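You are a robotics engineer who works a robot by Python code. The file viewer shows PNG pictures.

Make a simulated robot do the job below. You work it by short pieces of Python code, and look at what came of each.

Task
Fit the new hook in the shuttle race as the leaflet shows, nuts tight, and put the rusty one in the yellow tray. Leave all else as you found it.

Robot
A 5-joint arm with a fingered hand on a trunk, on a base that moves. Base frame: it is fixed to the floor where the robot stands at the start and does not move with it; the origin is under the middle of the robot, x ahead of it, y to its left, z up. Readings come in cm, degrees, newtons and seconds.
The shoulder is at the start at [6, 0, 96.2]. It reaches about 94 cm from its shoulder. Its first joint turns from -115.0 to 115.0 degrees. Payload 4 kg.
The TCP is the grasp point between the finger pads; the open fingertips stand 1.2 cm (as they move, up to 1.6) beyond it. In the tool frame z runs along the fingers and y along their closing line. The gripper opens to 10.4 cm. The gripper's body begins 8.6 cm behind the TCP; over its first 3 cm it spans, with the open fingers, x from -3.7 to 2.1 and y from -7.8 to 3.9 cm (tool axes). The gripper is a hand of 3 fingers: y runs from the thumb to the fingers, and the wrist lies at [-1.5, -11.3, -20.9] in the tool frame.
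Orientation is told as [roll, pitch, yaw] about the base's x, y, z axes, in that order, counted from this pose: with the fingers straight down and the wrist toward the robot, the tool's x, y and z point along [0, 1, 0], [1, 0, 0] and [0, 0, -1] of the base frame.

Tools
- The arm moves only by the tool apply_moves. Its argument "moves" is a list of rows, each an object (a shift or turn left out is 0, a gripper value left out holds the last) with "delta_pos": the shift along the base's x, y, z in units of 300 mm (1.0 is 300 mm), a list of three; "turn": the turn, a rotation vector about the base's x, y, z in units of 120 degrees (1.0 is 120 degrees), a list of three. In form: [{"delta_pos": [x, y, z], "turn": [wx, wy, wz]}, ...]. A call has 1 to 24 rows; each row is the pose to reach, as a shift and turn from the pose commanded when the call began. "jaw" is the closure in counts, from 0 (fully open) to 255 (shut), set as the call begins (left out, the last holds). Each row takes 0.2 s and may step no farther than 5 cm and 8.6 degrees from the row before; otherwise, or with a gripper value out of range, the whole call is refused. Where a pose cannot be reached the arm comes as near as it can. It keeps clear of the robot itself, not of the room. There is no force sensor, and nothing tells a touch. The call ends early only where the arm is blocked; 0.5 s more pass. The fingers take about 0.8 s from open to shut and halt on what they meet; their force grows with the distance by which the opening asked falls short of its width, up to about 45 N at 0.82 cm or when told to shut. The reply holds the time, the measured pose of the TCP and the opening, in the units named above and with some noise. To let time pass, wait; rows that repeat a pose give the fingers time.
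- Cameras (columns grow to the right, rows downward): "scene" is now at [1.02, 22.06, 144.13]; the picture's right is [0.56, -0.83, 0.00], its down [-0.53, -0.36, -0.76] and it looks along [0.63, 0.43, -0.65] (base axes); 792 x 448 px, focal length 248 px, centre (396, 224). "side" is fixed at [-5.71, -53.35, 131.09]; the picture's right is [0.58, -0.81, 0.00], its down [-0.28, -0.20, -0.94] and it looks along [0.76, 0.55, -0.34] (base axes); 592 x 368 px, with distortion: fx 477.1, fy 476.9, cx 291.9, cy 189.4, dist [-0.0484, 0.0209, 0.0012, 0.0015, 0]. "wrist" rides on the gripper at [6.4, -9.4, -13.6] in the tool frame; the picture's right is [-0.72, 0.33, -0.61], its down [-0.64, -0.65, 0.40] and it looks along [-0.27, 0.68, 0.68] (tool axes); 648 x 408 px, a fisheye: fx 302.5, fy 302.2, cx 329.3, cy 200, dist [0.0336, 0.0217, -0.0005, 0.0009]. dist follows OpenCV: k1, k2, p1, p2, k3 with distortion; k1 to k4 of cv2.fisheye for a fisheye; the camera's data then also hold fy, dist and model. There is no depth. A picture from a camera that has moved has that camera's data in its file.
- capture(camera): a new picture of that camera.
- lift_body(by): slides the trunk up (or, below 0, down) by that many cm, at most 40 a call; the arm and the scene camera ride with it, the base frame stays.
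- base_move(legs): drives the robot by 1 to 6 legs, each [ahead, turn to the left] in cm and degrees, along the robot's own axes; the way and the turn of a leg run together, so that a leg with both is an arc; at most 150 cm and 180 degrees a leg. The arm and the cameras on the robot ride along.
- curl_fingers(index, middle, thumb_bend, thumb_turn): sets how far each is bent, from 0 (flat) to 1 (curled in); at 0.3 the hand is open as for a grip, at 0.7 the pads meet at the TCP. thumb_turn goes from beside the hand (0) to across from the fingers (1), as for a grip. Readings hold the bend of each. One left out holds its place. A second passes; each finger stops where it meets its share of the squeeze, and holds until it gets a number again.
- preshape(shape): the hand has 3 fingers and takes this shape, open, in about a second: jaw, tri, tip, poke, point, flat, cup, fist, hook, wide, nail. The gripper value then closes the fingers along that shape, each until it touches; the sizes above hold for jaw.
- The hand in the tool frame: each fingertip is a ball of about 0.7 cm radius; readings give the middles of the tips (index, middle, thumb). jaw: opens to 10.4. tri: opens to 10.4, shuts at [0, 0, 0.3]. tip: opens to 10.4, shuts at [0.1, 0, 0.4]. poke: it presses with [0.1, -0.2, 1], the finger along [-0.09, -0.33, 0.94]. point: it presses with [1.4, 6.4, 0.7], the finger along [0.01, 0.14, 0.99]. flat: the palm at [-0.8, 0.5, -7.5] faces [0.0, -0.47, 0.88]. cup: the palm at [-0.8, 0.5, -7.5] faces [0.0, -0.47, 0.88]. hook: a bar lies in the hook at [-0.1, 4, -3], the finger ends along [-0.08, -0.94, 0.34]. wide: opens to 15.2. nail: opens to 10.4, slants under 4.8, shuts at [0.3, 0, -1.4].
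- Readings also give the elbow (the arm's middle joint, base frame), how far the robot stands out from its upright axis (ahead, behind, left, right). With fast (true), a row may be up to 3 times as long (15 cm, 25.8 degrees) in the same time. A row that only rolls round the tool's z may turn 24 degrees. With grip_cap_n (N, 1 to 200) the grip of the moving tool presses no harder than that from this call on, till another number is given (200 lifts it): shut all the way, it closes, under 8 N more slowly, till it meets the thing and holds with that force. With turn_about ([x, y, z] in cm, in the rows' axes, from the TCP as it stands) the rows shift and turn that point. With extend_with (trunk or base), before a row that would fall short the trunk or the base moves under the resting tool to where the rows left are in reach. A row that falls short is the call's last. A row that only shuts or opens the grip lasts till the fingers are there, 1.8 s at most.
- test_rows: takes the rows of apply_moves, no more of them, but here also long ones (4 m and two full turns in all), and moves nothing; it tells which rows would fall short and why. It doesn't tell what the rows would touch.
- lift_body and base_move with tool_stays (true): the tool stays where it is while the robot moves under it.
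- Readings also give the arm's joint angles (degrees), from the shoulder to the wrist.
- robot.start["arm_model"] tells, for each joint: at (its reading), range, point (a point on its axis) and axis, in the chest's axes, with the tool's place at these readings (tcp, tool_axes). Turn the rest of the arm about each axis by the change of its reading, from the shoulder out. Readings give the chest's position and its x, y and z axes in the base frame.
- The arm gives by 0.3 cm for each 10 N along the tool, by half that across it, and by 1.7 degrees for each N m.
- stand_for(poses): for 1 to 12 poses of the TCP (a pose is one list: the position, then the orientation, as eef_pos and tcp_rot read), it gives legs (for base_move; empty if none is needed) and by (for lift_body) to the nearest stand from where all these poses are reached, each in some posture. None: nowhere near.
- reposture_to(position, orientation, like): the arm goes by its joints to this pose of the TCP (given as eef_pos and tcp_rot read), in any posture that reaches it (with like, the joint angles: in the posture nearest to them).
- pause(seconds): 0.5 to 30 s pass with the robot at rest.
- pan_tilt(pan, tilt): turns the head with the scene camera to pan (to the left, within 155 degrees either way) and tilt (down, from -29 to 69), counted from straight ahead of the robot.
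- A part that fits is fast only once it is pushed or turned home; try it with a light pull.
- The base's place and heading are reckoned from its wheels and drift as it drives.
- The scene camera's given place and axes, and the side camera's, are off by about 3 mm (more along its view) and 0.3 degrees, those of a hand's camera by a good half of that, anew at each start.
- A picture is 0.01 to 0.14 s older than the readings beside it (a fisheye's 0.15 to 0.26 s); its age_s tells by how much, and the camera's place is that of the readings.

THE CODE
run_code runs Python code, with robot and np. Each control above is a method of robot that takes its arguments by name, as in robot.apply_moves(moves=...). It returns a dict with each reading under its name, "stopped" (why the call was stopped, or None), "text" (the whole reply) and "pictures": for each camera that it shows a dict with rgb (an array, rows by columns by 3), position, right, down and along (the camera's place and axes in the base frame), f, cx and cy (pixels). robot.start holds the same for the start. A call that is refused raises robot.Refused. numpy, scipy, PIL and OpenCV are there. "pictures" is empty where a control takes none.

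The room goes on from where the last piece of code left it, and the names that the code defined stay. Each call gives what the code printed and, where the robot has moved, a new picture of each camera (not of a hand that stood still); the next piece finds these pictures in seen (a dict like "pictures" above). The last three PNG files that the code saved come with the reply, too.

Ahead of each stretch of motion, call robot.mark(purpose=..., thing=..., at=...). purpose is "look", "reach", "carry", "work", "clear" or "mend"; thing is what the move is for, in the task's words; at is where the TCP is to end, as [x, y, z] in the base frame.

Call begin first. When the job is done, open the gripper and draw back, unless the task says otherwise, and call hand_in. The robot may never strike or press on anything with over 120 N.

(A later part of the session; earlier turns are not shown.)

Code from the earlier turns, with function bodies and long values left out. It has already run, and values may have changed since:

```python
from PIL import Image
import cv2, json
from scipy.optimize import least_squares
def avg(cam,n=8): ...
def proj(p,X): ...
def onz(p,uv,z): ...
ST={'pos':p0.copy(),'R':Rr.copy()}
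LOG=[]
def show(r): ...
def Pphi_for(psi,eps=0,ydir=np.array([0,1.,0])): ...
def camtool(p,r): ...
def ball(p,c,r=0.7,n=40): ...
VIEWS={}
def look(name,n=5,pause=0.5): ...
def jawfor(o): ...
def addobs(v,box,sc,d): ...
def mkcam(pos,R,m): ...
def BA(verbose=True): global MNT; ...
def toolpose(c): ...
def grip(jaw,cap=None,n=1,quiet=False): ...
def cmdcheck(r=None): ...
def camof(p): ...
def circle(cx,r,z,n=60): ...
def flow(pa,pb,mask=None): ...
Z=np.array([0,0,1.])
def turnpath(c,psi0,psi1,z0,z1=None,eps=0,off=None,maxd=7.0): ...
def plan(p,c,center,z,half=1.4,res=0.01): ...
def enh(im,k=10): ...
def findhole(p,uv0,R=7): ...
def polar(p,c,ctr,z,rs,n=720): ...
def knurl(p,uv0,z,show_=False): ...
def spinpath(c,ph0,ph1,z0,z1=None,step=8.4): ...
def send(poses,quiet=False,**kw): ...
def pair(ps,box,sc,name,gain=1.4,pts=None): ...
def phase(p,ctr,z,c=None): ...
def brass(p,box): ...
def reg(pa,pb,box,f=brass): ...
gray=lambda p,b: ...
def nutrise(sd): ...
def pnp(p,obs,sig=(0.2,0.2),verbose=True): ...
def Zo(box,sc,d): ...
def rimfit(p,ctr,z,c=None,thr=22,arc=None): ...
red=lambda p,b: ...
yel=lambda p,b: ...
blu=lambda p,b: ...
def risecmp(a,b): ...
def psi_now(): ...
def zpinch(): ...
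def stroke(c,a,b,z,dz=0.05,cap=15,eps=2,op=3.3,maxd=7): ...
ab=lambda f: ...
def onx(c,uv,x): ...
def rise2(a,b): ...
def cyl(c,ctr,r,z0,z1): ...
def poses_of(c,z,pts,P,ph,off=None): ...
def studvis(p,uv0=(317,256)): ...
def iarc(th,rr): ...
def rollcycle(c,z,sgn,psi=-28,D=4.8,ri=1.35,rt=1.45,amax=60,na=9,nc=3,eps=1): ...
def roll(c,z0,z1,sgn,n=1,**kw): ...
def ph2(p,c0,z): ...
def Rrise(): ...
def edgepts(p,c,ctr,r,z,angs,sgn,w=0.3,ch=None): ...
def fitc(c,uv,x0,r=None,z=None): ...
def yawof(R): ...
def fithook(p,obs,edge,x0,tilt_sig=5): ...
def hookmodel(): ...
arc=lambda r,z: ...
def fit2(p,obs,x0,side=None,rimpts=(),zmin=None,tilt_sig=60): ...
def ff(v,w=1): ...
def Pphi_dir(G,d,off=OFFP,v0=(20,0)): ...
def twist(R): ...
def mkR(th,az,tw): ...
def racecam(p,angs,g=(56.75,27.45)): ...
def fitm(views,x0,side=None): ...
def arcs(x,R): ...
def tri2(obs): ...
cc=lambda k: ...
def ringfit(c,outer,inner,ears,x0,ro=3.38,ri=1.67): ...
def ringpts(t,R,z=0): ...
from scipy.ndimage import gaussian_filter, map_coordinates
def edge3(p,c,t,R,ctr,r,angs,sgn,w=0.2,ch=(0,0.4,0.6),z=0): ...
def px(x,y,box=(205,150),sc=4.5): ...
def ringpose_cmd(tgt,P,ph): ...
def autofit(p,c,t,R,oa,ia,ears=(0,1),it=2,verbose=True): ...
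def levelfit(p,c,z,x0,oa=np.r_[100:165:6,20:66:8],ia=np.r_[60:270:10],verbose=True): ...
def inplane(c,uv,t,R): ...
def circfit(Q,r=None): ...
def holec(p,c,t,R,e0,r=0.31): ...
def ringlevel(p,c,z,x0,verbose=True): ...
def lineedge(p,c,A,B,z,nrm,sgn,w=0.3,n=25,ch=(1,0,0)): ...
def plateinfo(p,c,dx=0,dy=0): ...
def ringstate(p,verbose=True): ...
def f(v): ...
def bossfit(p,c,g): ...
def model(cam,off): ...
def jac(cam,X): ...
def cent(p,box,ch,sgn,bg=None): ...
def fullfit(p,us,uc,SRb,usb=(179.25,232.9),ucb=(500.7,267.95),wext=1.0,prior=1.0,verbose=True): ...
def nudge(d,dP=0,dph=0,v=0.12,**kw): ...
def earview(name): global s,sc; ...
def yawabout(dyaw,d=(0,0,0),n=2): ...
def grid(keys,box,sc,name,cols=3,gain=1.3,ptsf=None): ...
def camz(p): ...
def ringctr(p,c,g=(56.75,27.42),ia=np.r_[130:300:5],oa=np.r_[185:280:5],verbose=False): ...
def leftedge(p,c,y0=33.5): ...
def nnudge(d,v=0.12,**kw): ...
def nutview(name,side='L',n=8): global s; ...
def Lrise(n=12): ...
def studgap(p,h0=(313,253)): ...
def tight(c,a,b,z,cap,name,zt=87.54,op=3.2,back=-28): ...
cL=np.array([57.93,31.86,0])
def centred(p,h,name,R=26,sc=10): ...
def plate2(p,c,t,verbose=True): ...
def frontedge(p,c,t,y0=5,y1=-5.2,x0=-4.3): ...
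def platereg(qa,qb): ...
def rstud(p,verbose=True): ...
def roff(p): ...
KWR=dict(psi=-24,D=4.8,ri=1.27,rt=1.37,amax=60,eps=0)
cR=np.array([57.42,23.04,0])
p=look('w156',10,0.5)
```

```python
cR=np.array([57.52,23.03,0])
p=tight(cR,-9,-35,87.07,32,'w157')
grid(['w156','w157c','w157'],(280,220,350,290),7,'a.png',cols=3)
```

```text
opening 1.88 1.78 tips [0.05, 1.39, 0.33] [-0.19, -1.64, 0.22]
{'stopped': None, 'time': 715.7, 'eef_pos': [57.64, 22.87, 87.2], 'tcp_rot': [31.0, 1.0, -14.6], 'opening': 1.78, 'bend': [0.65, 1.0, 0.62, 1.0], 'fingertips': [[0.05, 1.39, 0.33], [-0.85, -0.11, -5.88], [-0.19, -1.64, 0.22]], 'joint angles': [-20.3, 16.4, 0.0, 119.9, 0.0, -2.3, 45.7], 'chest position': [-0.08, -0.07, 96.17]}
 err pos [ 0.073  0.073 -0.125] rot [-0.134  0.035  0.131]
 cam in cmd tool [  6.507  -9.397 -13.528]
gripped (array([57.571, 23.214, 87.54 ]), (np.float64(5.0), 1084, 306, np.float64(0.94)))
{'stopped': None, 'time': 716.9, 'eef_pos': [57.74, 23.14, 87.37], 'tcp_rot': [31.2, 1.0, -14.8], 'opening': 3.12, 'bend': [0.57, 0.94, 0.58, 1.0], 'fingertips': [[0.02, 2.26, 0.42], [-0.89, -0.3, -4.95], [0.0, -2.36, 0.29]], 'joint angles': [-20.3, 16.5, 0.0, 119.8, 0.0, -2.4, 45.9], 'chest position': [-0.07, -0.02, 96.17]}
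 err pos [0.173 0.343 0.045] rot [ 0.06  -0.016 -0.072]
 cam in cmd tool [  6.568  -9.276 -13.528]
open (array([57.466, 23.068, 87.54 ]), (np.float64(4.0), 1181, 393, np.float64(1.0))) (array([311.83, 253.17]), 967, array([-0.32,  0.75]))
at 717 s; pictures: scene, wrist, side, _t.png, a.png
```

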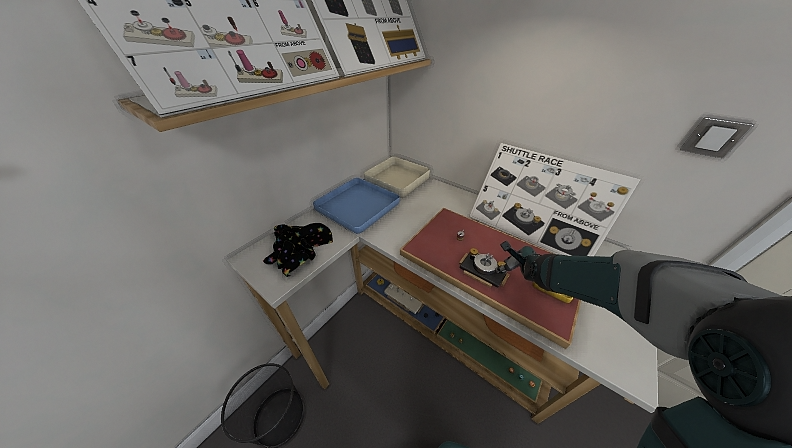

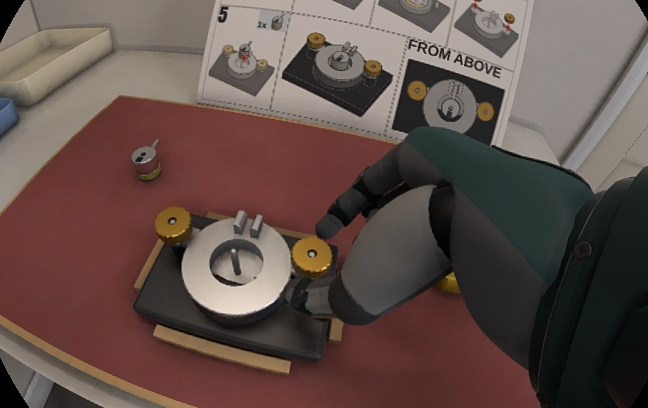

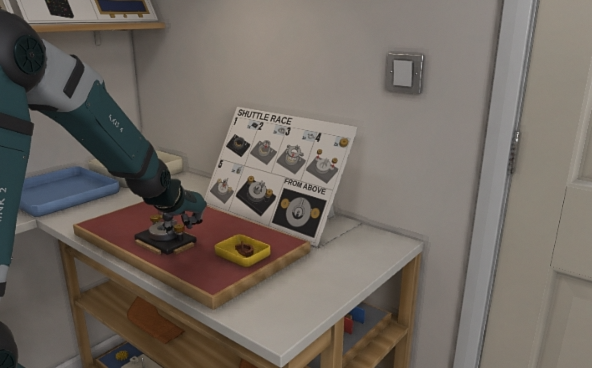

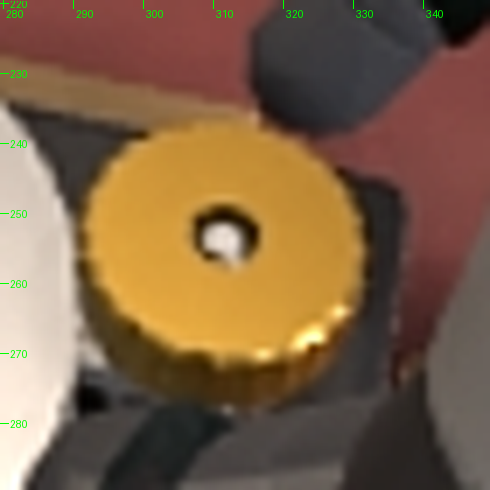

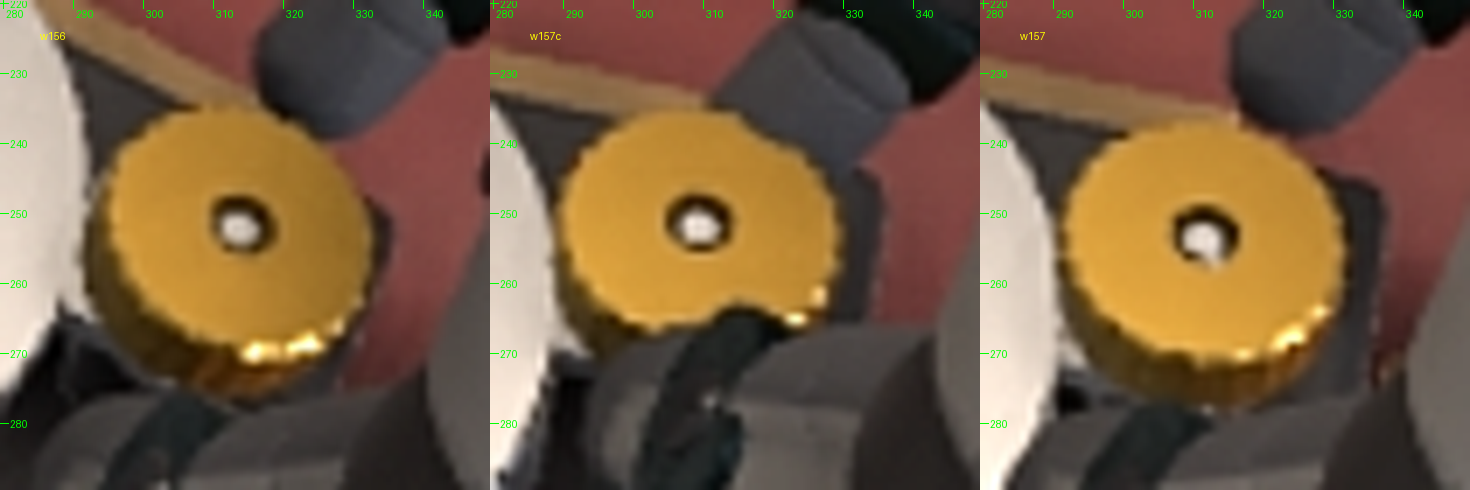

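```python
cR=np.array([57.5,23.06,0])
p=tight(cR,-13,-35,87.05,35,'w158')
grid(['w157','w158c','w158'],(280,220,350,290),7,'a.png',cols=3)
print('left',ph2(VIEWS['w157'],np.array([58.0,31.85,0]),87.54),ph2(p,np.array([58.0,31.85,0]),87.54))
```

```text
opening 1.39 1.36 tips [0.01, 1.45, 0.39] [-0.16, -1.69, 0.32]
{'stopped': None, 'time': 721.8, 'eef_pos': [57.56, 23.04, 87.16], 'tcp_rot': [30.9, 1.0, -14.4], 'opening': 1.36, 'bend': [0.64, 1.0, 0.62, 1.0], 'fingertips': [[0.01, 1.45, 0.39], [-0.91, -0.22, -5.8], [-0.16, -1.69, 0.32]], 'joint angles': [-20.4, 16.6, 0.0, 119.5, 0.0, -2.0, 45.6], 'chest position': [-0.08, -0.01, 96.17]}
 err pos [ 0.013  0.213 -0.145] rot [-0.231  0.06   0.297]
 cam in cmd tool [  6.672  -9.308 -13.465]
gripped (array([57.455, 23.004, 87.54 ]), (np.float64(5.7), 816, 178, np.float64(0.89)))
{'stopped': None, 'time': 723.5, 'eef_pos': [57.7, 22.87, 87.23], 'tcp_rot': [30.8, 1.0, -14.5], 'opening': 3.33, 'bend': [0.56, 0.93, 0.56, 1.0], 'fingertips': [[0.0, 2.42, 0.42], [-0.92, -0.43, -4.72], [0.02, -2.43, 0.28]], 'joint angles': [-20.3, 16.6, 0.0, 119.6, 0.0, -2.2, 45.6], 'chest position': [-0.07, -0.02, 96.17]}
 err pos [ 0.153  0.043 -0.075] rot [-0.327  0.085  0.199]
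 cam in cmd tool [  6.627  -9.084 -13.438]
open (array([57.442, 23.156, 87.54 ]), (np.float64(5.9), 996, 303, np.float64(1.0))) (array([310.84, 252.9 ]), 884, array([-0.21,  0.72]))
left (array([58.003, 31.82 , 87.54 ]), (np.float64(6.9), 275, 260, np.float64(1.0))) (array([58.039, 31.945, 87.54 ]), (np.float64(7.9), 350, 233, np.float64(1.0)))
at 724 s; pictures: scene, wrist, side, _t.png, a.png
```

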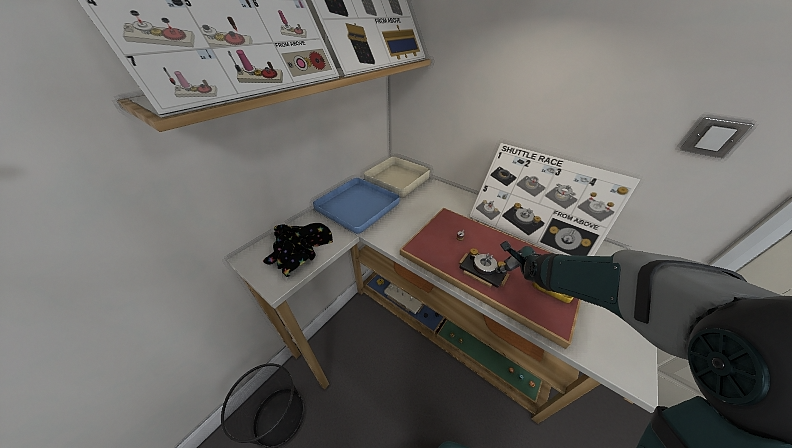

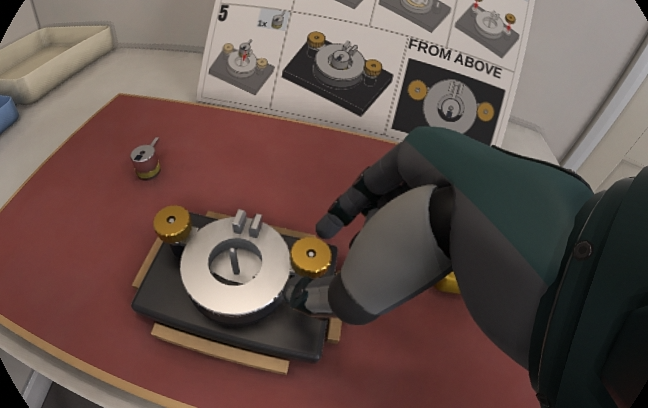

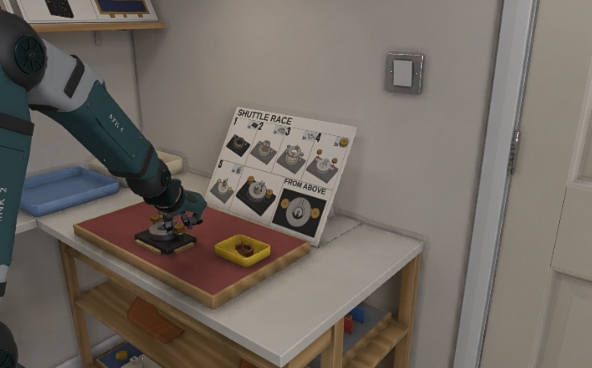

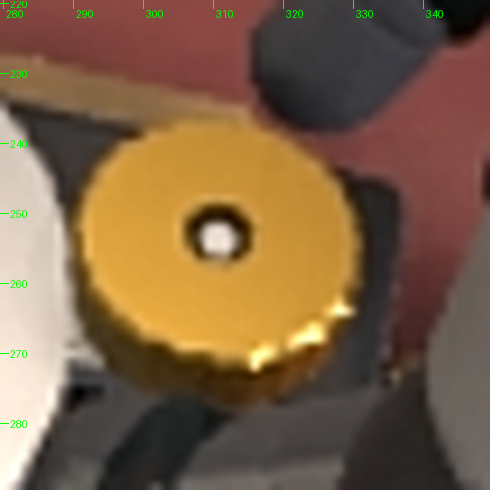

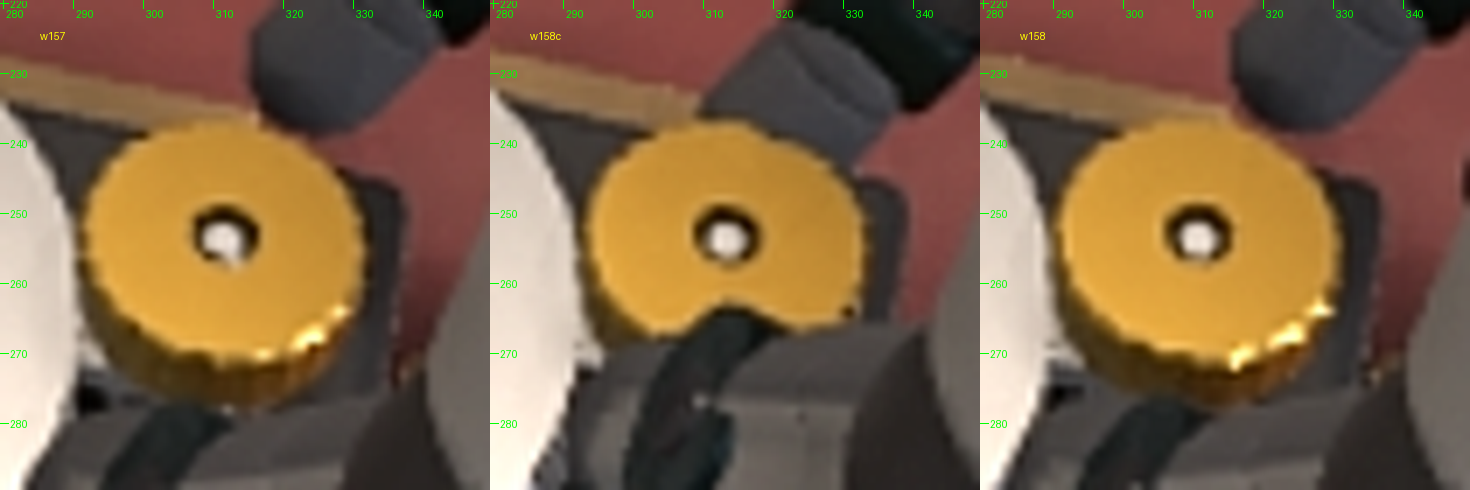

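```python
def tight2(c,a,b,z,cap,name,zt=87.54,op=3.2):
    send(turnpath(c,psi_now(),a,zpinch(),z,eps=1,maxd=8.3),jaw=jawfor(op),quiet=True)
    r1=grip(255,cap,n=2,quiet=True); p0=look(name+'a',6,0)
    r2=send(turnpath(c,a,b,z,z,eps=1,maxd=5),quiet=True)
    wu=lambda r:np.degrees(np.arctan2(r['fingertips'][0][0]-r['fingertips'][2][0],r['fingertips'][0][1]-r['fingertips'][2][1]))
    print('opening',r1['opening'],r2['opening'],'wind-up %.1f -> %.1f'%(wu(r1),wu(r2)))
    p=look(name+'c',6,0); print('gripped',ph2(p0,c,zt),ph2(p,c,zt))
    grip(jawfor(op),cap,n=2,quiet=True)
    p=look(name,10,0); print('open',ph2(p,c,zt),studgap(p))
    return p
cR=np.array([57.47,23.07,0])
p=tight2(cR,-10,-35,87.06,35,'w159')
grid(['w159a','w159c','w159'],(280,220,350,290),7,'a.png',cols=3)
```

```text
{'stopped': None, 'time': 726.5, 'eef_pos': [57.63, 23.16, 87.35], 'tcp_rot': [7.5, 1.0, 11.8], 'opening': 1.31, 'bend': [0.63, 0.97, 0.63, 1.0], 'fingertips': [[-0.01, 1.51, 0.41], [-0.91, -0.32, -5.26], [0.02, -1.69, 0.37]], 'joint angles': [-21.8, 19.4, 0.0, 108.7, 0.0, 15.2, 12.6], 'chest position': [-0.07, -0.02, 96.17]}
 err pos [ 0.038  0.159 -0.029] rot [ 0.041  0.009 -0.017]
 cam in cmd tool [  6.492  -9.172 -13.495]
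opening 1.31 1.29 wind-up -0.5 -> 3.3
{'stopped': None, 'time': 729.0, 'eef_pos': [57.63, 23.05, 87.3], 'tcp_rot': [30.9, 0.8, -14.4], 'opening': 1.29, 'bend': [0.63, 1.0, 0.63, 1.0], 'fingertips': [[0.08, 1.52, 0.41], [-0.8, -0.28, -5.9], [-0.1, -1.61, 0.23]], 'joint angles': [-20.4, 16.5, 0.0, 119.8, 0.0, -2.4, 45.5], 'chest position': [-0.09, -0.01, 96.17]}
 err pos [ 0.113  0.213 -0.015] rot [-0.281 -0.134  0.277]
 cam in cmd tool [  6.584  -9.406 -13.423]
gripped (array([57.481, 23.089, 87.54 ]), (np.float64(5.0), 357, 112, np.float64(0.73))) (array([57.491, 23.034, 87.54 ]), (np.float64(10.5), 573, 217, np.float64(0.87)))
{'stopped': None, 'time': 731.0, 'eef_pos': [57.6, 22.9, 87.27], 'tcp_rot': [31.0, 0.8, -14.4], 'opening': 3.37, 'bend': [0.57, 0.93, 0.56, 1.0], 'fingertips': [[0.03, 2.4, 0.43], [-0.93, -0.42, -4.82], [0.0, -2.47, 0.33]], 'joint angles': [-20.4, 16.5, 0.0, 119.8, 0.0, -2.5, 45.6], 'chest position': [-0.07, -0.02, 96.17]}
 err pos [ 0.083  0.063 -0.045] rot [-0.184 -0.159  0.275]
 cam in cmd tool [  6.552  -9.264 -13.34 ]
open (array([57.381, 23.169, 87.54 ]), (np.float64(10.8), 651, 200, np.float64(1.0))) (array([310.69, 253.44]), 848, array([-0.13,  0.79]))
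at 731 s; pictures: scene, wrist, side, _t.png, a.png
```

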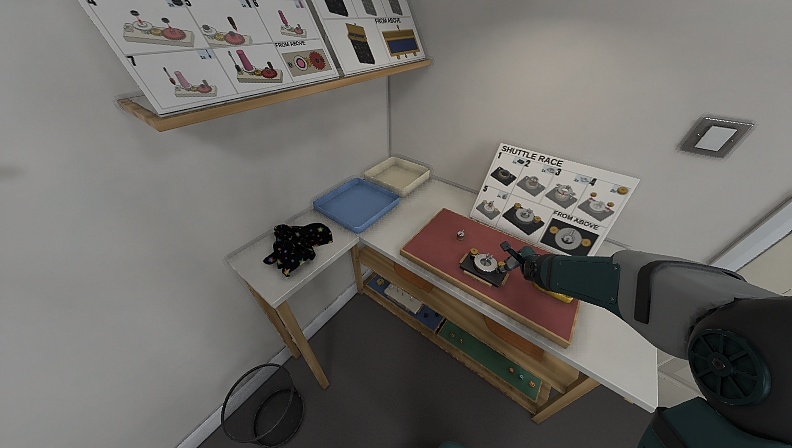

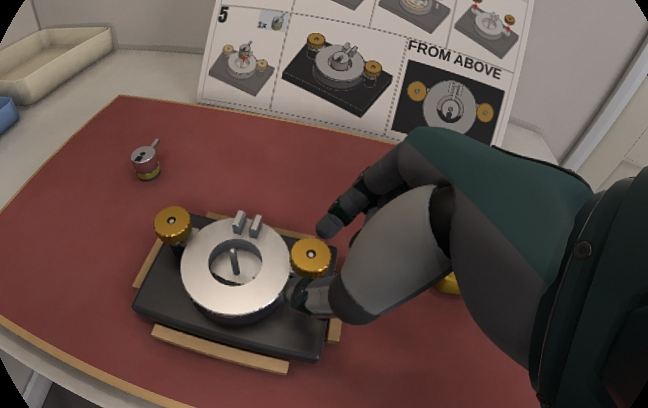

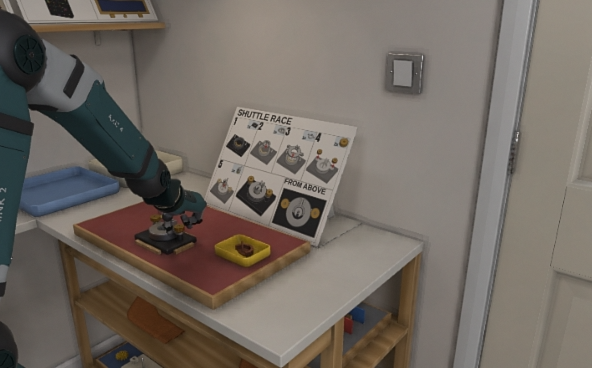

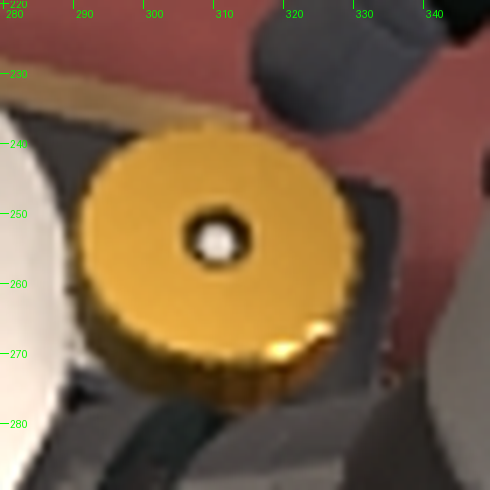

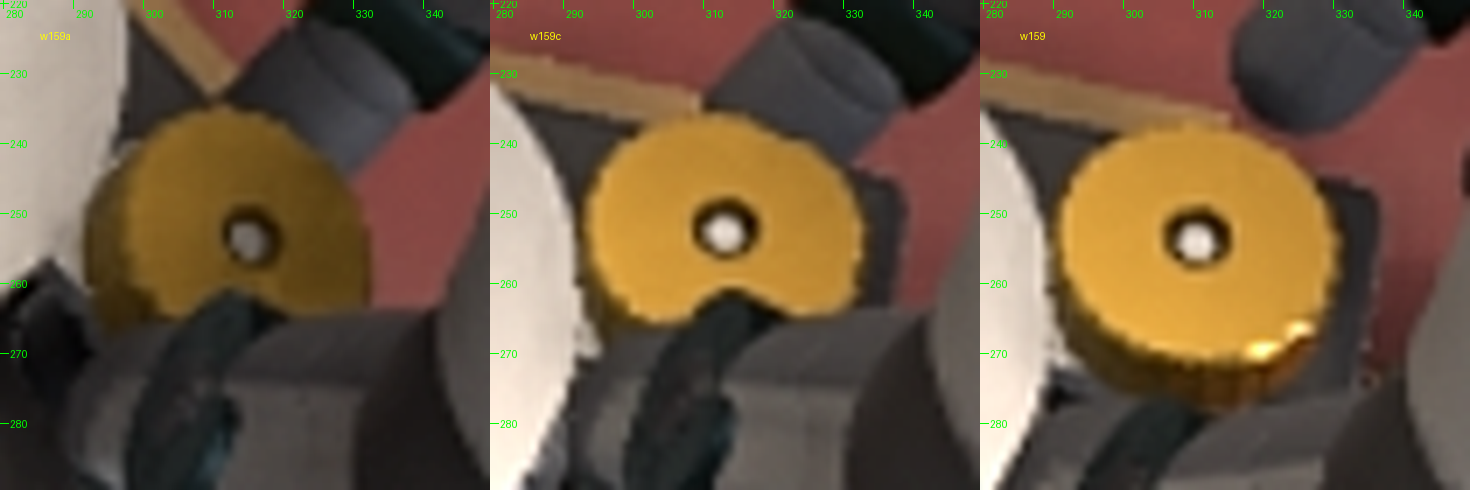

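```python
wu=lambda r:np.degrees(np.arctan2(r['fingertips'][0][0]-r['fingertips'][2][0],r['fingertips'][0][1]-r['fingertips'][2][1]))
def quick(name,n=6):
    p=avg('wrist',n); p['r']={k:v for k,v in ST['r'].items() if k!='pictures'}; p['cmd']=(ST['pos'].copy(),ST['R'].copy()); VIEWS[name]=p; return p
def tight3(c,angs,z,cap,name,zt=87.54,op=3.2):
    send(turnpath(c,psi_now(),angs[0],zpinch(),z,eps=1,maxd=8.3),jaw=jawfor(op),quiet=True)
    r=grip(255,cap,n=2,quiet=True)
    for i,a in enumerate(angs):
        if i: r=send(turnpath(c,angs[i-1],a,z,z,eps=1,maxd=5),quiet=True)
        p=quick(name+'_%d'%i); q=ph2(p,c,zt); print(a,'op',r['opening'],'wind %.1f'%wu(r),'hand yaw %.1f'%r['tcp_rot'][2],'phase',[float(x) for x in q[1]],q[0].round(2),r['chest position'])
    grip(jawfor(op),cap,n=2,quiet=True)
    p=quick(name,10); print('open',ph2(p,c,zt),studgap(p)); return p
cR=np.array([57.45,23.08,0])
p=tight3(cR,[-8,-14,-20,-26,-31,-36],87.06,35,'w160')
grid(['w160_%d'%i for i in range(6)],(280,220,350,290),7,'a.png',cols=3)
```

```text
-8 op 1.51 wind 1.5 hand yaw 13.9 phase [11.0, 211.0, 203.0, 0.82] [57.4  23.25 87.54] [-0.06, -0.05, 96.17]
-14 op 1.44 wind 4.1 hand yaw 7.8 phase [11.0, 465.0, 245.0, 0.82] [57.47 23.23 87.54] [-0.08, -0.04, 96.18]
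-20 op 1.44 wind 10.6 hand yaw 1.1 phase [10.9, 809.0, 244.0, 0.86] [57.46 23.13 87.54] [-0.08, -0.04, 96.17]
-26 op 1.42 wind 8.9 hand yaw -5.0 phase [9.7, 797.0, 284.0, 0.9] [57.44 23.16 87.54] [-0.06, -0.06, 96.17]
-31 op 1.42 wind 8.9 hand yaw -10.4 phase [1.4, 1063.0, 178.0, 0.9] [57.46 23.19 87.54] [0.07, -0.04, 96.19]
-36 op 1.43 wind 4.6 hand yaw -15.4 phase [9.1, 1048.0, 242.0, 0.91] [57.54 23.23 87.54] [0.06, -0.04, 96.18]
open (array([57.469, 23.101, 87.54 ]), (np.float64(9.8), 1019, 324, np.float64(1.0))) (array([312.09, 252.  ]), 738, array([-0.17,  0.72]))
at 739 s; pictures: scene, wrist, side, _t.png, a.png
```

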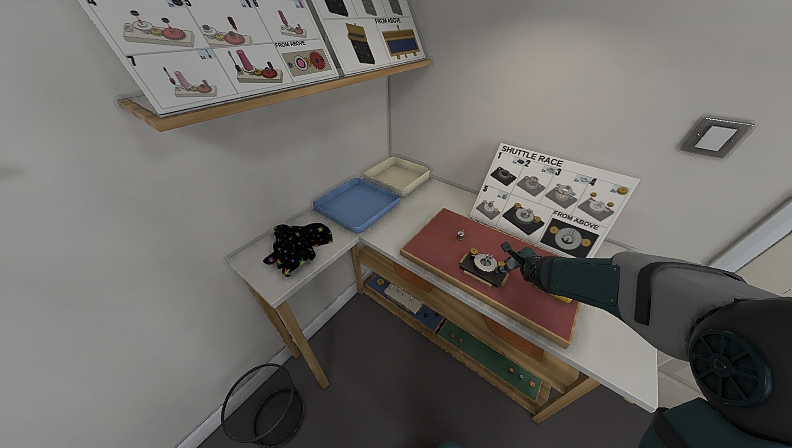

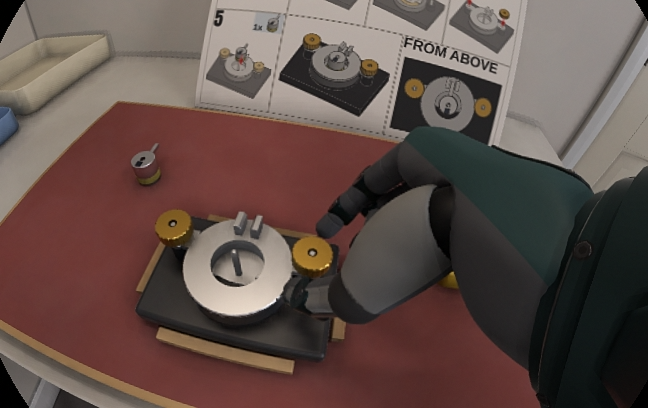

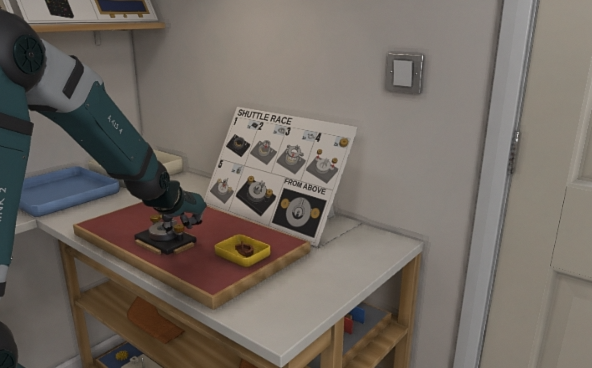

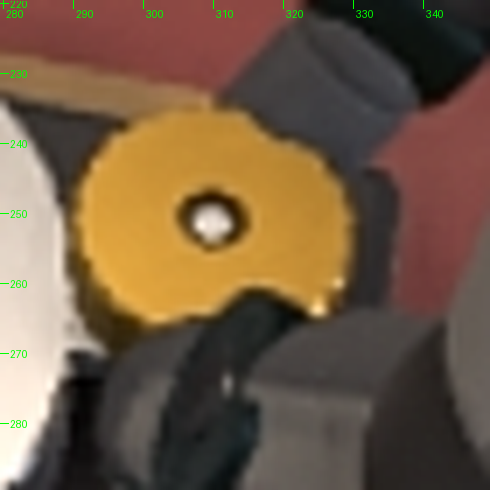

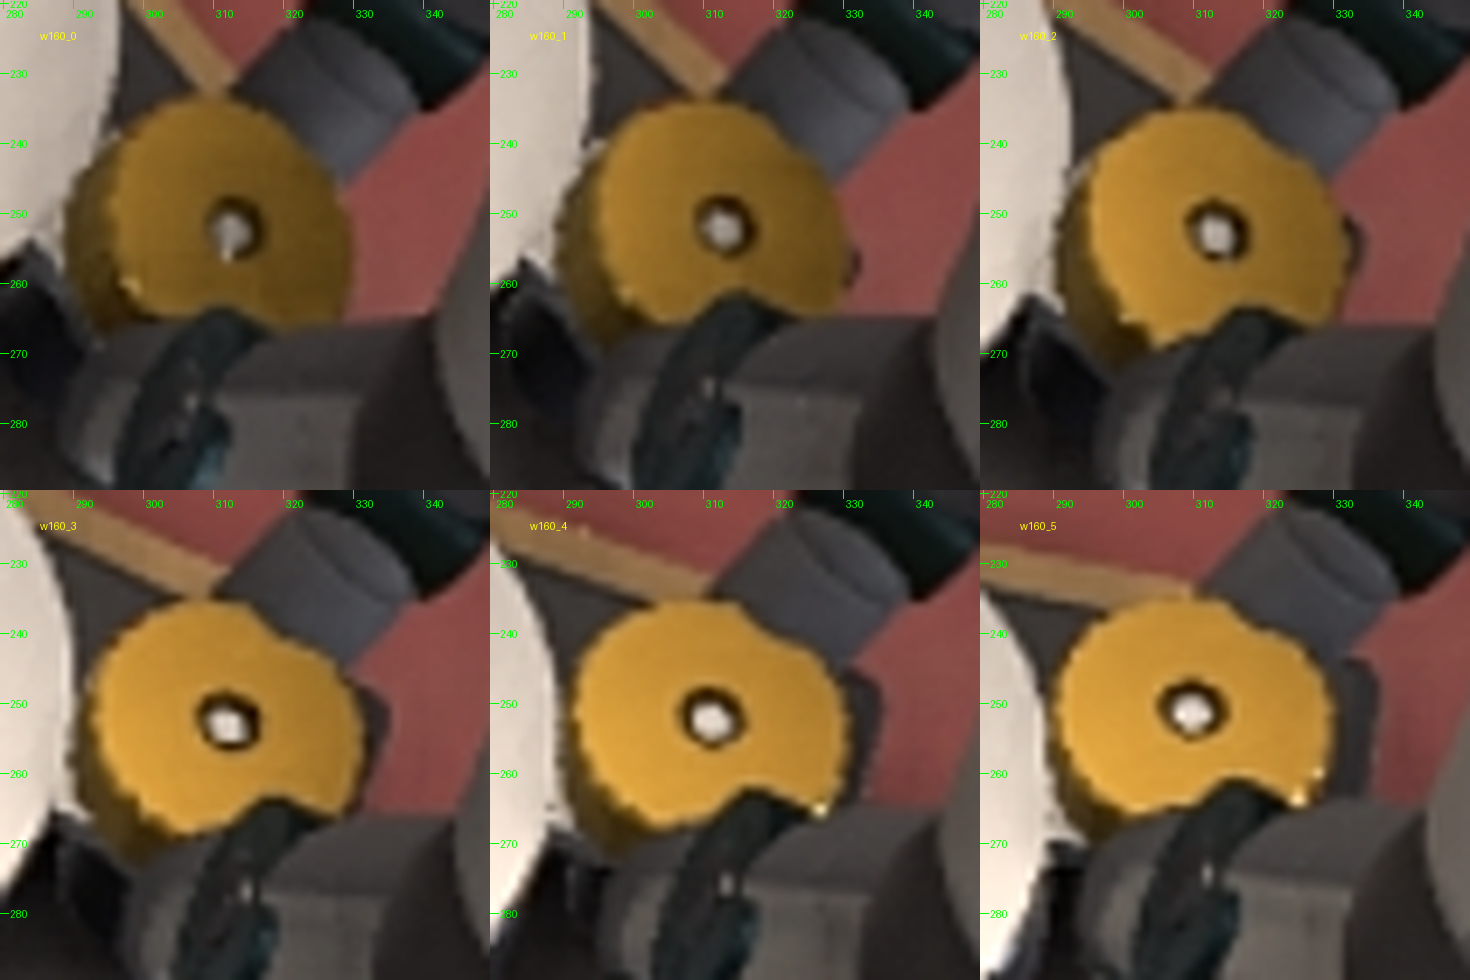

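```python
cR=np.array([57.46,23.12,0])
p=tight3(cR,[-8,-24,-30,-36],87.06,35,'w161')
```

```text
-8 op 1.49 wind -1.4 hand yaw 13.9 phase [10.0, 463.0, 160.0, 0.72] [57.44 23.19 87.54] [0.0, -0.05, 96.24]
-24 op 1.46 wind 11.8 hand yaw -3.1 phase [10.1, 479.0, 139.0, 0.85] [57.43 22.93 87.54] [0.0, -0.04, 96.24]
-30 op 1.47 wind 12.1 hand yaw -9.1 phase [4.7, 763.0, 248.0, 0.88] [57.44 22.91 87.54] [0.0, -0.05, 96.24]
-36 op 1.46 wind 6.1 hand yaw -15.4 phase [12.2, 839.0, 272.0, 0.89] [57.43 22.94 87.54] [-0.03, -0.09, 96.24]
open (array([57.391, 23.06 , 87.54 ]), (np.float64(10.8), 1252, 266, np.float64(1.0))) (array([313.36, 253.48]), 758, array([-0.27,  0.95]))
at 747 s; pictures: scene, wrist, side
```

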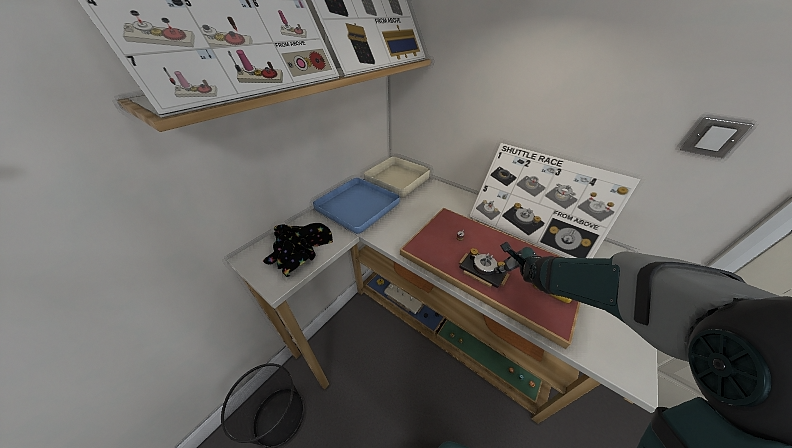

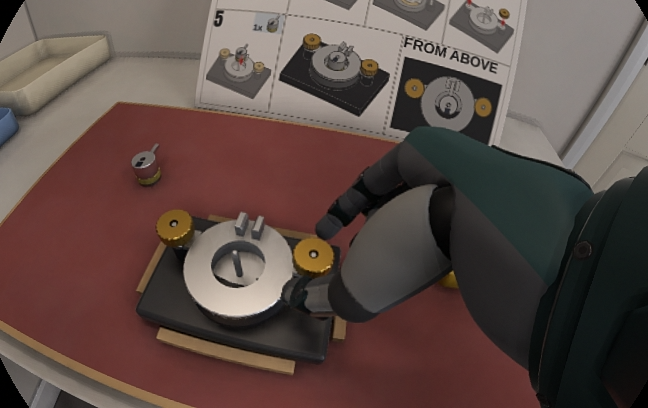

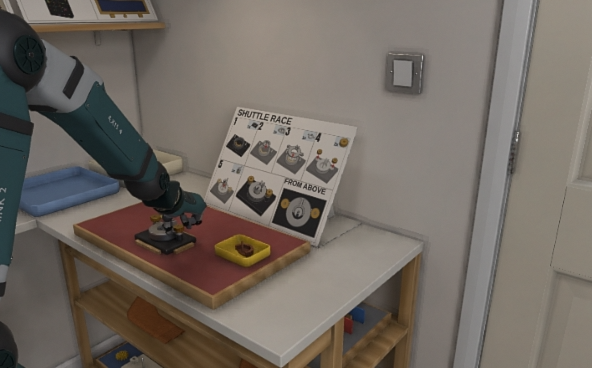

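```python
rows=[]
keys=['w55','w158','w159']+['w160_%d'%i for i in range(6)]+['w160']+['w161_%d'%i for i in range(4)]+['w161']
for k in keys:
    q=VIEWS[k]; cq=camof(q); ctr=onz(cq,findhole(q,proj(cq,cR+Z*87.54)),87.54)
    P=polar(q,cq,ctr,87.54,np.linspace(0.85,1.4,50)); im=np.clip(P*1.3,0,255).astype(np.uint8); im=cv2.resize(im,(1440,56)); 
    for a in range(0,360,15): im[:5,a*4]=(0,255,0)
    cv2.putText(im,k,(2,20),0,0.5,(0,255,255),1); rows.append(im)
Image.fromarray(np.vstack(rows)).save('a.png')
```

```text
at 747 s; pictures: a.png
```

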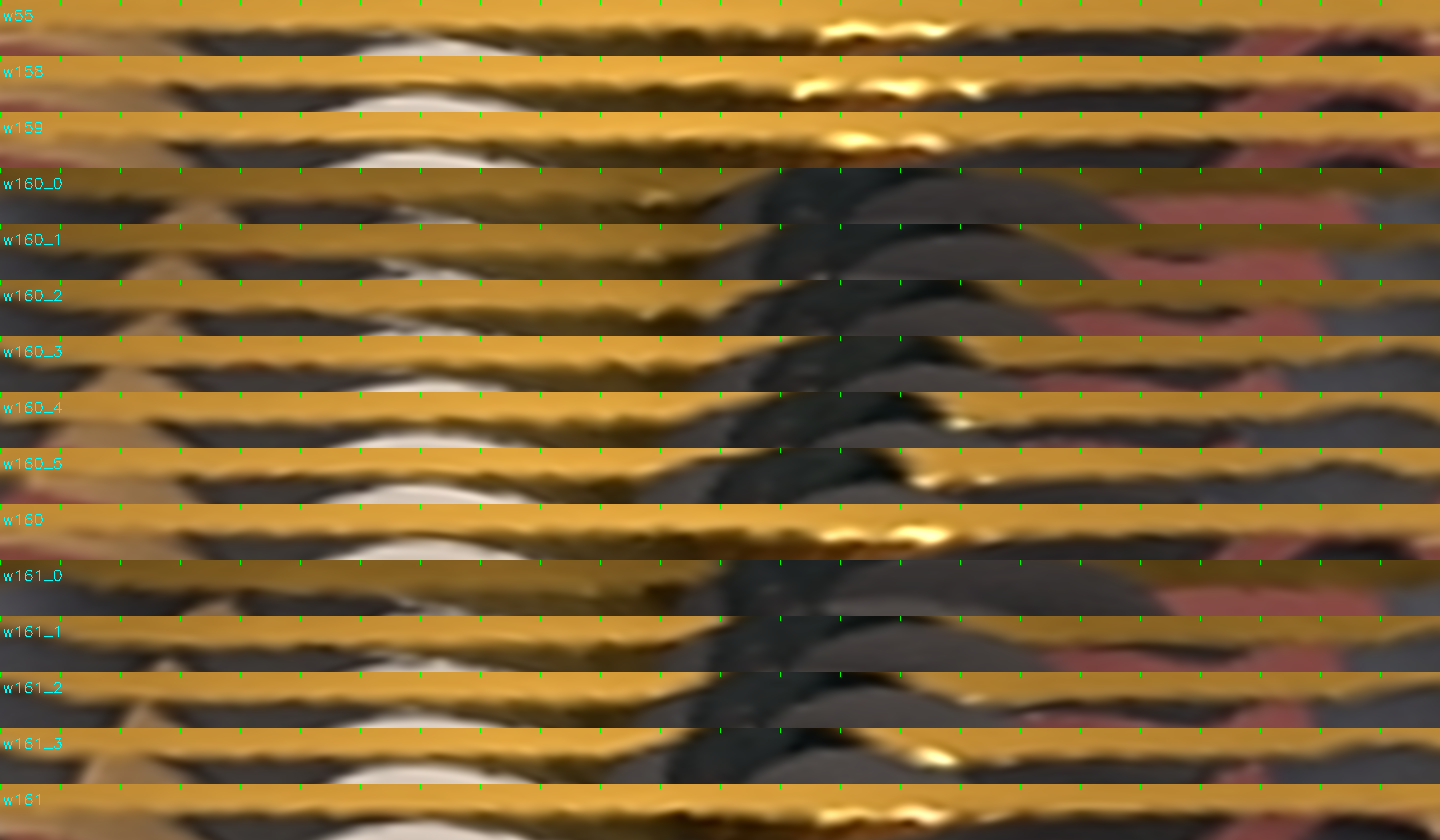

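```python
cR=np.array([57.44,23.05,0])
p=tight3(cR,[-10,-24,-27,-29.5,-32,-34.5,-37],87.04,35,'w162')
```

```text
-10 op 1.47 wind -1.0 hand yaw 11.7 phase [11.9, 381.0, 197.0, 0.81] [57.4  23.27 87.54] [-0.01, -0.08, 96.24]
-24 op 1.47 wind 11.6 hand yaw -3.1 phase [8.2, 919.0, 247.0, 0.9] [57.43 23.13 87.54] [-0.03, -0.1, 96.25]
-27 op 1.43 wind 11.6 hand yaw -6.1 phase [10.4, 607.0, 230.0, 0.92] [57.43 23.13 87.54] [-0.01, -0.1, 96.24]
-29.5 op 1.44 wind 12.7 hand yaw -8.7 phase [8.3, 633.0, 210.0, 0.92] [57.44 23.14 87.54] [0.07, -0.13, 96.14]
-32 op 1.47 wind 9.7 hand yaw -11.4 phase [6.8, 738.0, 162.0, 0.92] [57.43 23.11 87.54] [0.07, -0.14, 96.14]
-34.5 op 1.47 wind 6.5 hand yaw -13.7 phase [2.9, 780.0, 267.0, 0.94] [57.5  23.16 87.54] [0.06, -0.14, 96.14]
-37 op 1.48 wind 3.1 hand yaw -16.5 phase [12.9, 391.0, 189.0, 0.93] [57.59 23.22 87.54] [0.05, -0.16, 96.14]
open (array([57.39 , 23.081, 87.54 ]), (np.float64(13.0), 832, 380, np.float64(1.0))) (array([311.64, 252.74]), 830, array([-0.17,  0.69]))
at 755 s; pictures: scene, wrist, side
```

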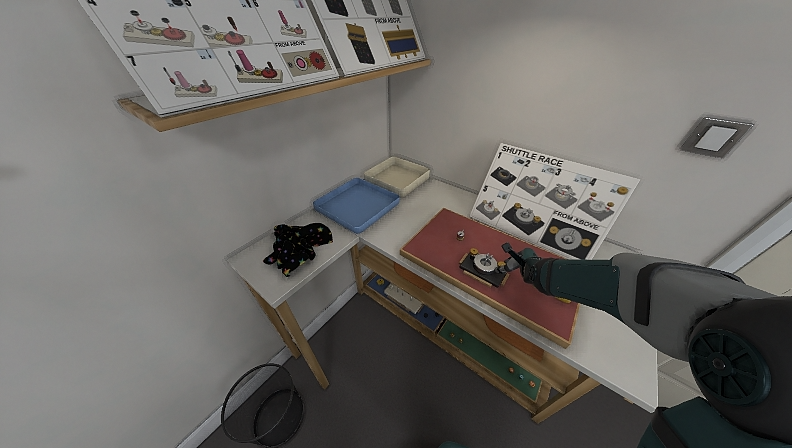

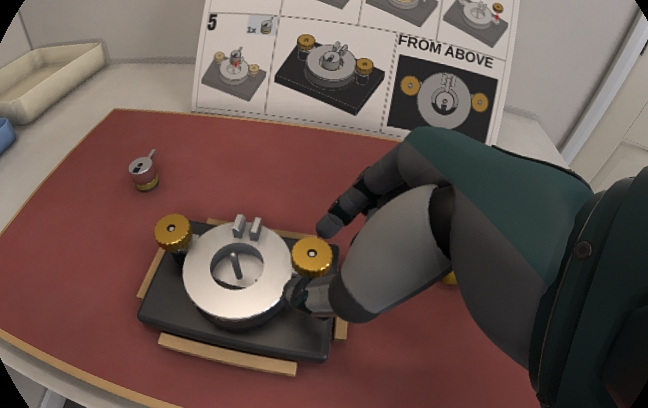

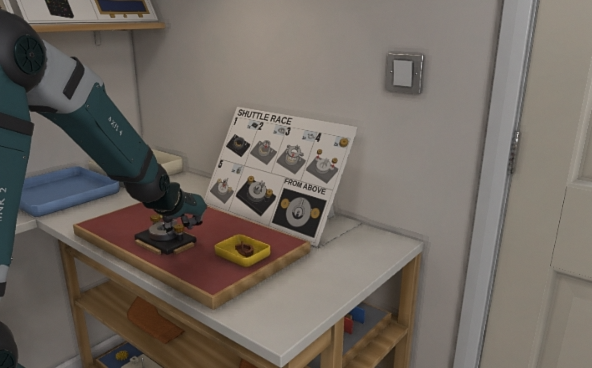

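```python
from scipy.special import erf
def studdepth(p,c0,zt=87.54):
    c=camof(p); h=findhole(p,proj(c,c0+Z*zt)); ctr=onz(c,h,zt); J=jac(c,ctr); Ji=np.linalg.inv(J[:,:2])
    u0,v0=int(round(h[0])),int(round(h[1])); V,U=np.mgrid[v0-7:v0+8,u0-7:u0+8]; a=p['rgb'][v0-7:v0+8,u0-7:u0+8].astype(float)
    Yl=a@[.299,.587,.114]; sub=np.linspace(-.375,.375,4)
    def model(x):
        uu=np.arange(u0-10,u0+11,0.25)-0.375; vv=np.arange(v0-10,v0+11,0.25)-0.375; UU,VV=np.meshgrid(uu,vv)
        def disc(cx,cy,r):
            d=np.stack([UU-cx,VV-cy],-1)@Ji.T; return np.clip((r-np.linalg.norm(d,axis=-1))*15*4+0.5,0,1)
        H=disc(x[0],x[1],x[2]); S=disc(x[0]+x[3],x[1]+x[4],x[5])*H
        im=(1-H)*(x[6]+x[10]*(UU-u0)+x[11]*(VV-v0))+(H-S)*x[7]+S*x[8]; im=gaussian_filter(im,abs(x[9])*4)
        return im.reshape(21,4,21,4).mean((1,3))[3:18,3:18]
    s_=least_squares(lambda x:(model(x)-Yl).ravel(),[h[0],h[1],0.3,-0.3,0.8,0.18,Yl[0].mean(),15,160,0.4,0,0],x_scale=[1,1,.05,1,1,.05,30,30,30,.5,1,1],diff_step=None)
    x=s_.x; jz=J[:,2]; d=-(x[3:5]@jz)/(jz@jz); perp=(x[3]*jz[1]-x[4]*jz[0])/np.linalg.norm(jz)
    return 'depth %.3f perp px %.2f rh %.3f rs %.3f |jz| %.1f res %.1f'%(d,perp,x[2],x[5],np.linalg.norm(jz),np.std(s_.fun))
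for k in('w17','w18','w20','w26','w27','w32','w139','w140','w141','w142c','w142','w143c','w143','w144c','w144'): print('L',k,studdepth(VIEWS[k],cL))
for k in('w55','w57','w58','w60','w155','w156','w157','w158','w159','w160','w161','w162'): print('R',k,studdepth(VIEWS[k],cR))
```

```text
L w17 depth 0.104 perp px -0.36 rh 0.270 rs 0.169 |jz| 8.9 res 7.9
L w18 depth 0.083 perp px -0.12 rh 0.275 rs 0.162 |jz| 8.9 res 7.8
L w20 depth 0.103 perp px -0.10 rh 0.269 rs 0.170 |jz| 8.9 res 7.1
L w26 depth 0.125 perp px 0.09 rh 0.277 rs 0.162 |jz| 8.9 res 7.6
L w27 depth 0.120 perp px -0.12 rh 0.268 rs 0.163 |jz| 8.9 res 6.2
L w32 depth 0.145 perp px -0.10 rh 0.276 rs 0.156 |jz| 8.6 res 6.4
L w139 depth 0.237 perp px 0.02 rh 0.269 rs 0.148 |jz| 9.1 res 4.6
L w140 depth 0.118 perp px 0.03 rh 0.281 rs 0.159 |jz| 9.1 res 5.7
L w141 depth 0.094 perp px 0.05 rh 0.282 rs 0.153 |jz| 9.2 res 6.7
L w142c depth 0.094 perp px -0.11 rh 0.267 rs 0.166 |jz| 9.3 res 6.9
L w142 depth 0.086 perp px -0.08 rh 0.281 rs 0.162 |jz| 9.4 res 6.1
L w143c depth 0.078 perp px 0.23 rh 0.271 rs 0.158 |jz| 9.3 res 6.1
L w143 depth 0.081 perp px -0.12 rh 0.267 rs 0.170 |jz| 9.3 res 7.2
L w144c depth 0.075 perp px -0.07 rh 0.277 rs 0.150 |jz| 9.4 res 6.2
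L w144 depth 0.086 perp px 0.07 rh 0.275 rs 0.158 |jz| 9.3 res 7.1
R w55 depth 0.089 perp px -0.00 rh 0.278 rs 0.158 |jz| 9.3 res 5.5
R w57 depth 0.100 perp px 0.01 rh 0.278 rs 0.151 |jz| 9.2 res 5.7
R w58 depth 0.102 perp px 0.04 rh 0.275 rs 0.154 |jz| 9.6 res 4.9
R w60 depth 0.098 perp px 0.02 rh 0.264 rs 0.156 |jz| 9.1 res 5.1
R w155 depth 0.168 perp px 0.03 rh 0.272 rs 0.164 |jz| 9.5 res 3.8
R w156 depth 0.095 perp px 0.19 rh 0.274 rs 0.159 |jz| 9.5 res 4.9
R w157 depth 0.105 perp px -0.06 rh 0.269 rs 0.166 |jz| 9.4 res 8.8
R w158 depth 0.095 perp px -0.10 rh 0.274 rs 0.154 |jz| 9.4 res 6.3
R w159 depth 0.080 perp px -0.02 rh 0.276 rs 0.158 |jz| 9.4 res 6.3
R w160 depth 0.081 perp px 0.04 rh 0.276 rs 0.163 |jz| 9.5 res 5.7
R w161 depth 0.084 perp px 0.11 rh 0.277 rs 0.159 |jz| 9.5 res 6.0
R w162 depth 0.087 perp px 0.05 rh 0.279 rs 0.159 |jz| 9.6 res 5.7
at 755 s; pictures: none, as the robot has not moved
```

```python
cR=np.array([57.43,23.1,0])
p=tight3(cR,[2,-20,-29,-37],87.05,35,'w163')
p=quick('w163',24); print(studdepth(p,cR),ph2(p,cR,87.54))
for l in LOG[-6:]: print(l['time'],l['fingertips'][0],l['fingertips'][2],l['bend'])
grid(['w163_%d'%i for i in range(4)],(280,220,350,290),5.5,'a.png',cols=4)
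```

```text
2 op 1.49 wind 2.1 hand yaw 24.7 phase [13.6, 343.0, 224.0, 0.77] [57.47 23.25 87.54] [0.03, -0.05, 96.1]
-20 op 1.42 wind 16.8 hand yaw 1.2 phase [13.0, 741.0, 213.0, 0.9] [57.48 23.   87.54] [0.01, -0.05, 96.1]
-29 op 0.98 wind 122.8 hand yaw -8.4 phase [6.7, 81.0, 175.0, 0.31] [57.59 22.94 87.54] [-0.04, -0.02, 96.19]
code41:9: RuntimeWarning: divide by zero encountered in divide
  ref=np.median(y[(rr>R-0.5)&(rr<R+1.5)]); w=np.clip(1-y/ref,0,0.8)*(rr<R); w[w<0.15]=0
code41:9: RuntimeWarning: invalid value encountered in divide
  ref=np.median(y[(rr>R-0.5)&(rr<R+1.5)]); w=np.clip(1-y/ref,0,0.8)*(rr<R); w[w<0.15]=0
Traceback (most recent call last):
  File "code236", line 2, in <module>
    p=tight3(cR,[2,-20,-29,-37],87.05,35,'w163')
  File "code231", line 9, in tight3
    p=quick(name+'_%d'%i); q=ph2(p,c,zt); print(a,'op',r['opening'],'wind %.1f'%wu(r),'hand yaw %.1f'%r['tcp_rot'][2],'phase',[float(x) for x in q[1]],q[0].round(2),r['chest position'])
                             ~~~^^^^^^^^
  File "code75", line 6, in ph2
    ctr=onz(camof(p),findhole(p,proj(camof(p),c0+Z*z)),z); return ctr,phase(p,ctr,z)
                     ~~~~~~~~^^^^^^^^^^^^^^^^^^^^^^^^^
  File "code41", line 7, in findhole
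    us=np.arange(int(u0)-R-2,int(u0)+R+3); vs=np.arange(int(v0)-R-2,int(v0)+R+3); sub=a[np.ix_(vs,us)]
                 ~~~^^^^
ValueError: cannot convert float NaN to integer
at 763 s; pictures: scene, wrist, side
```

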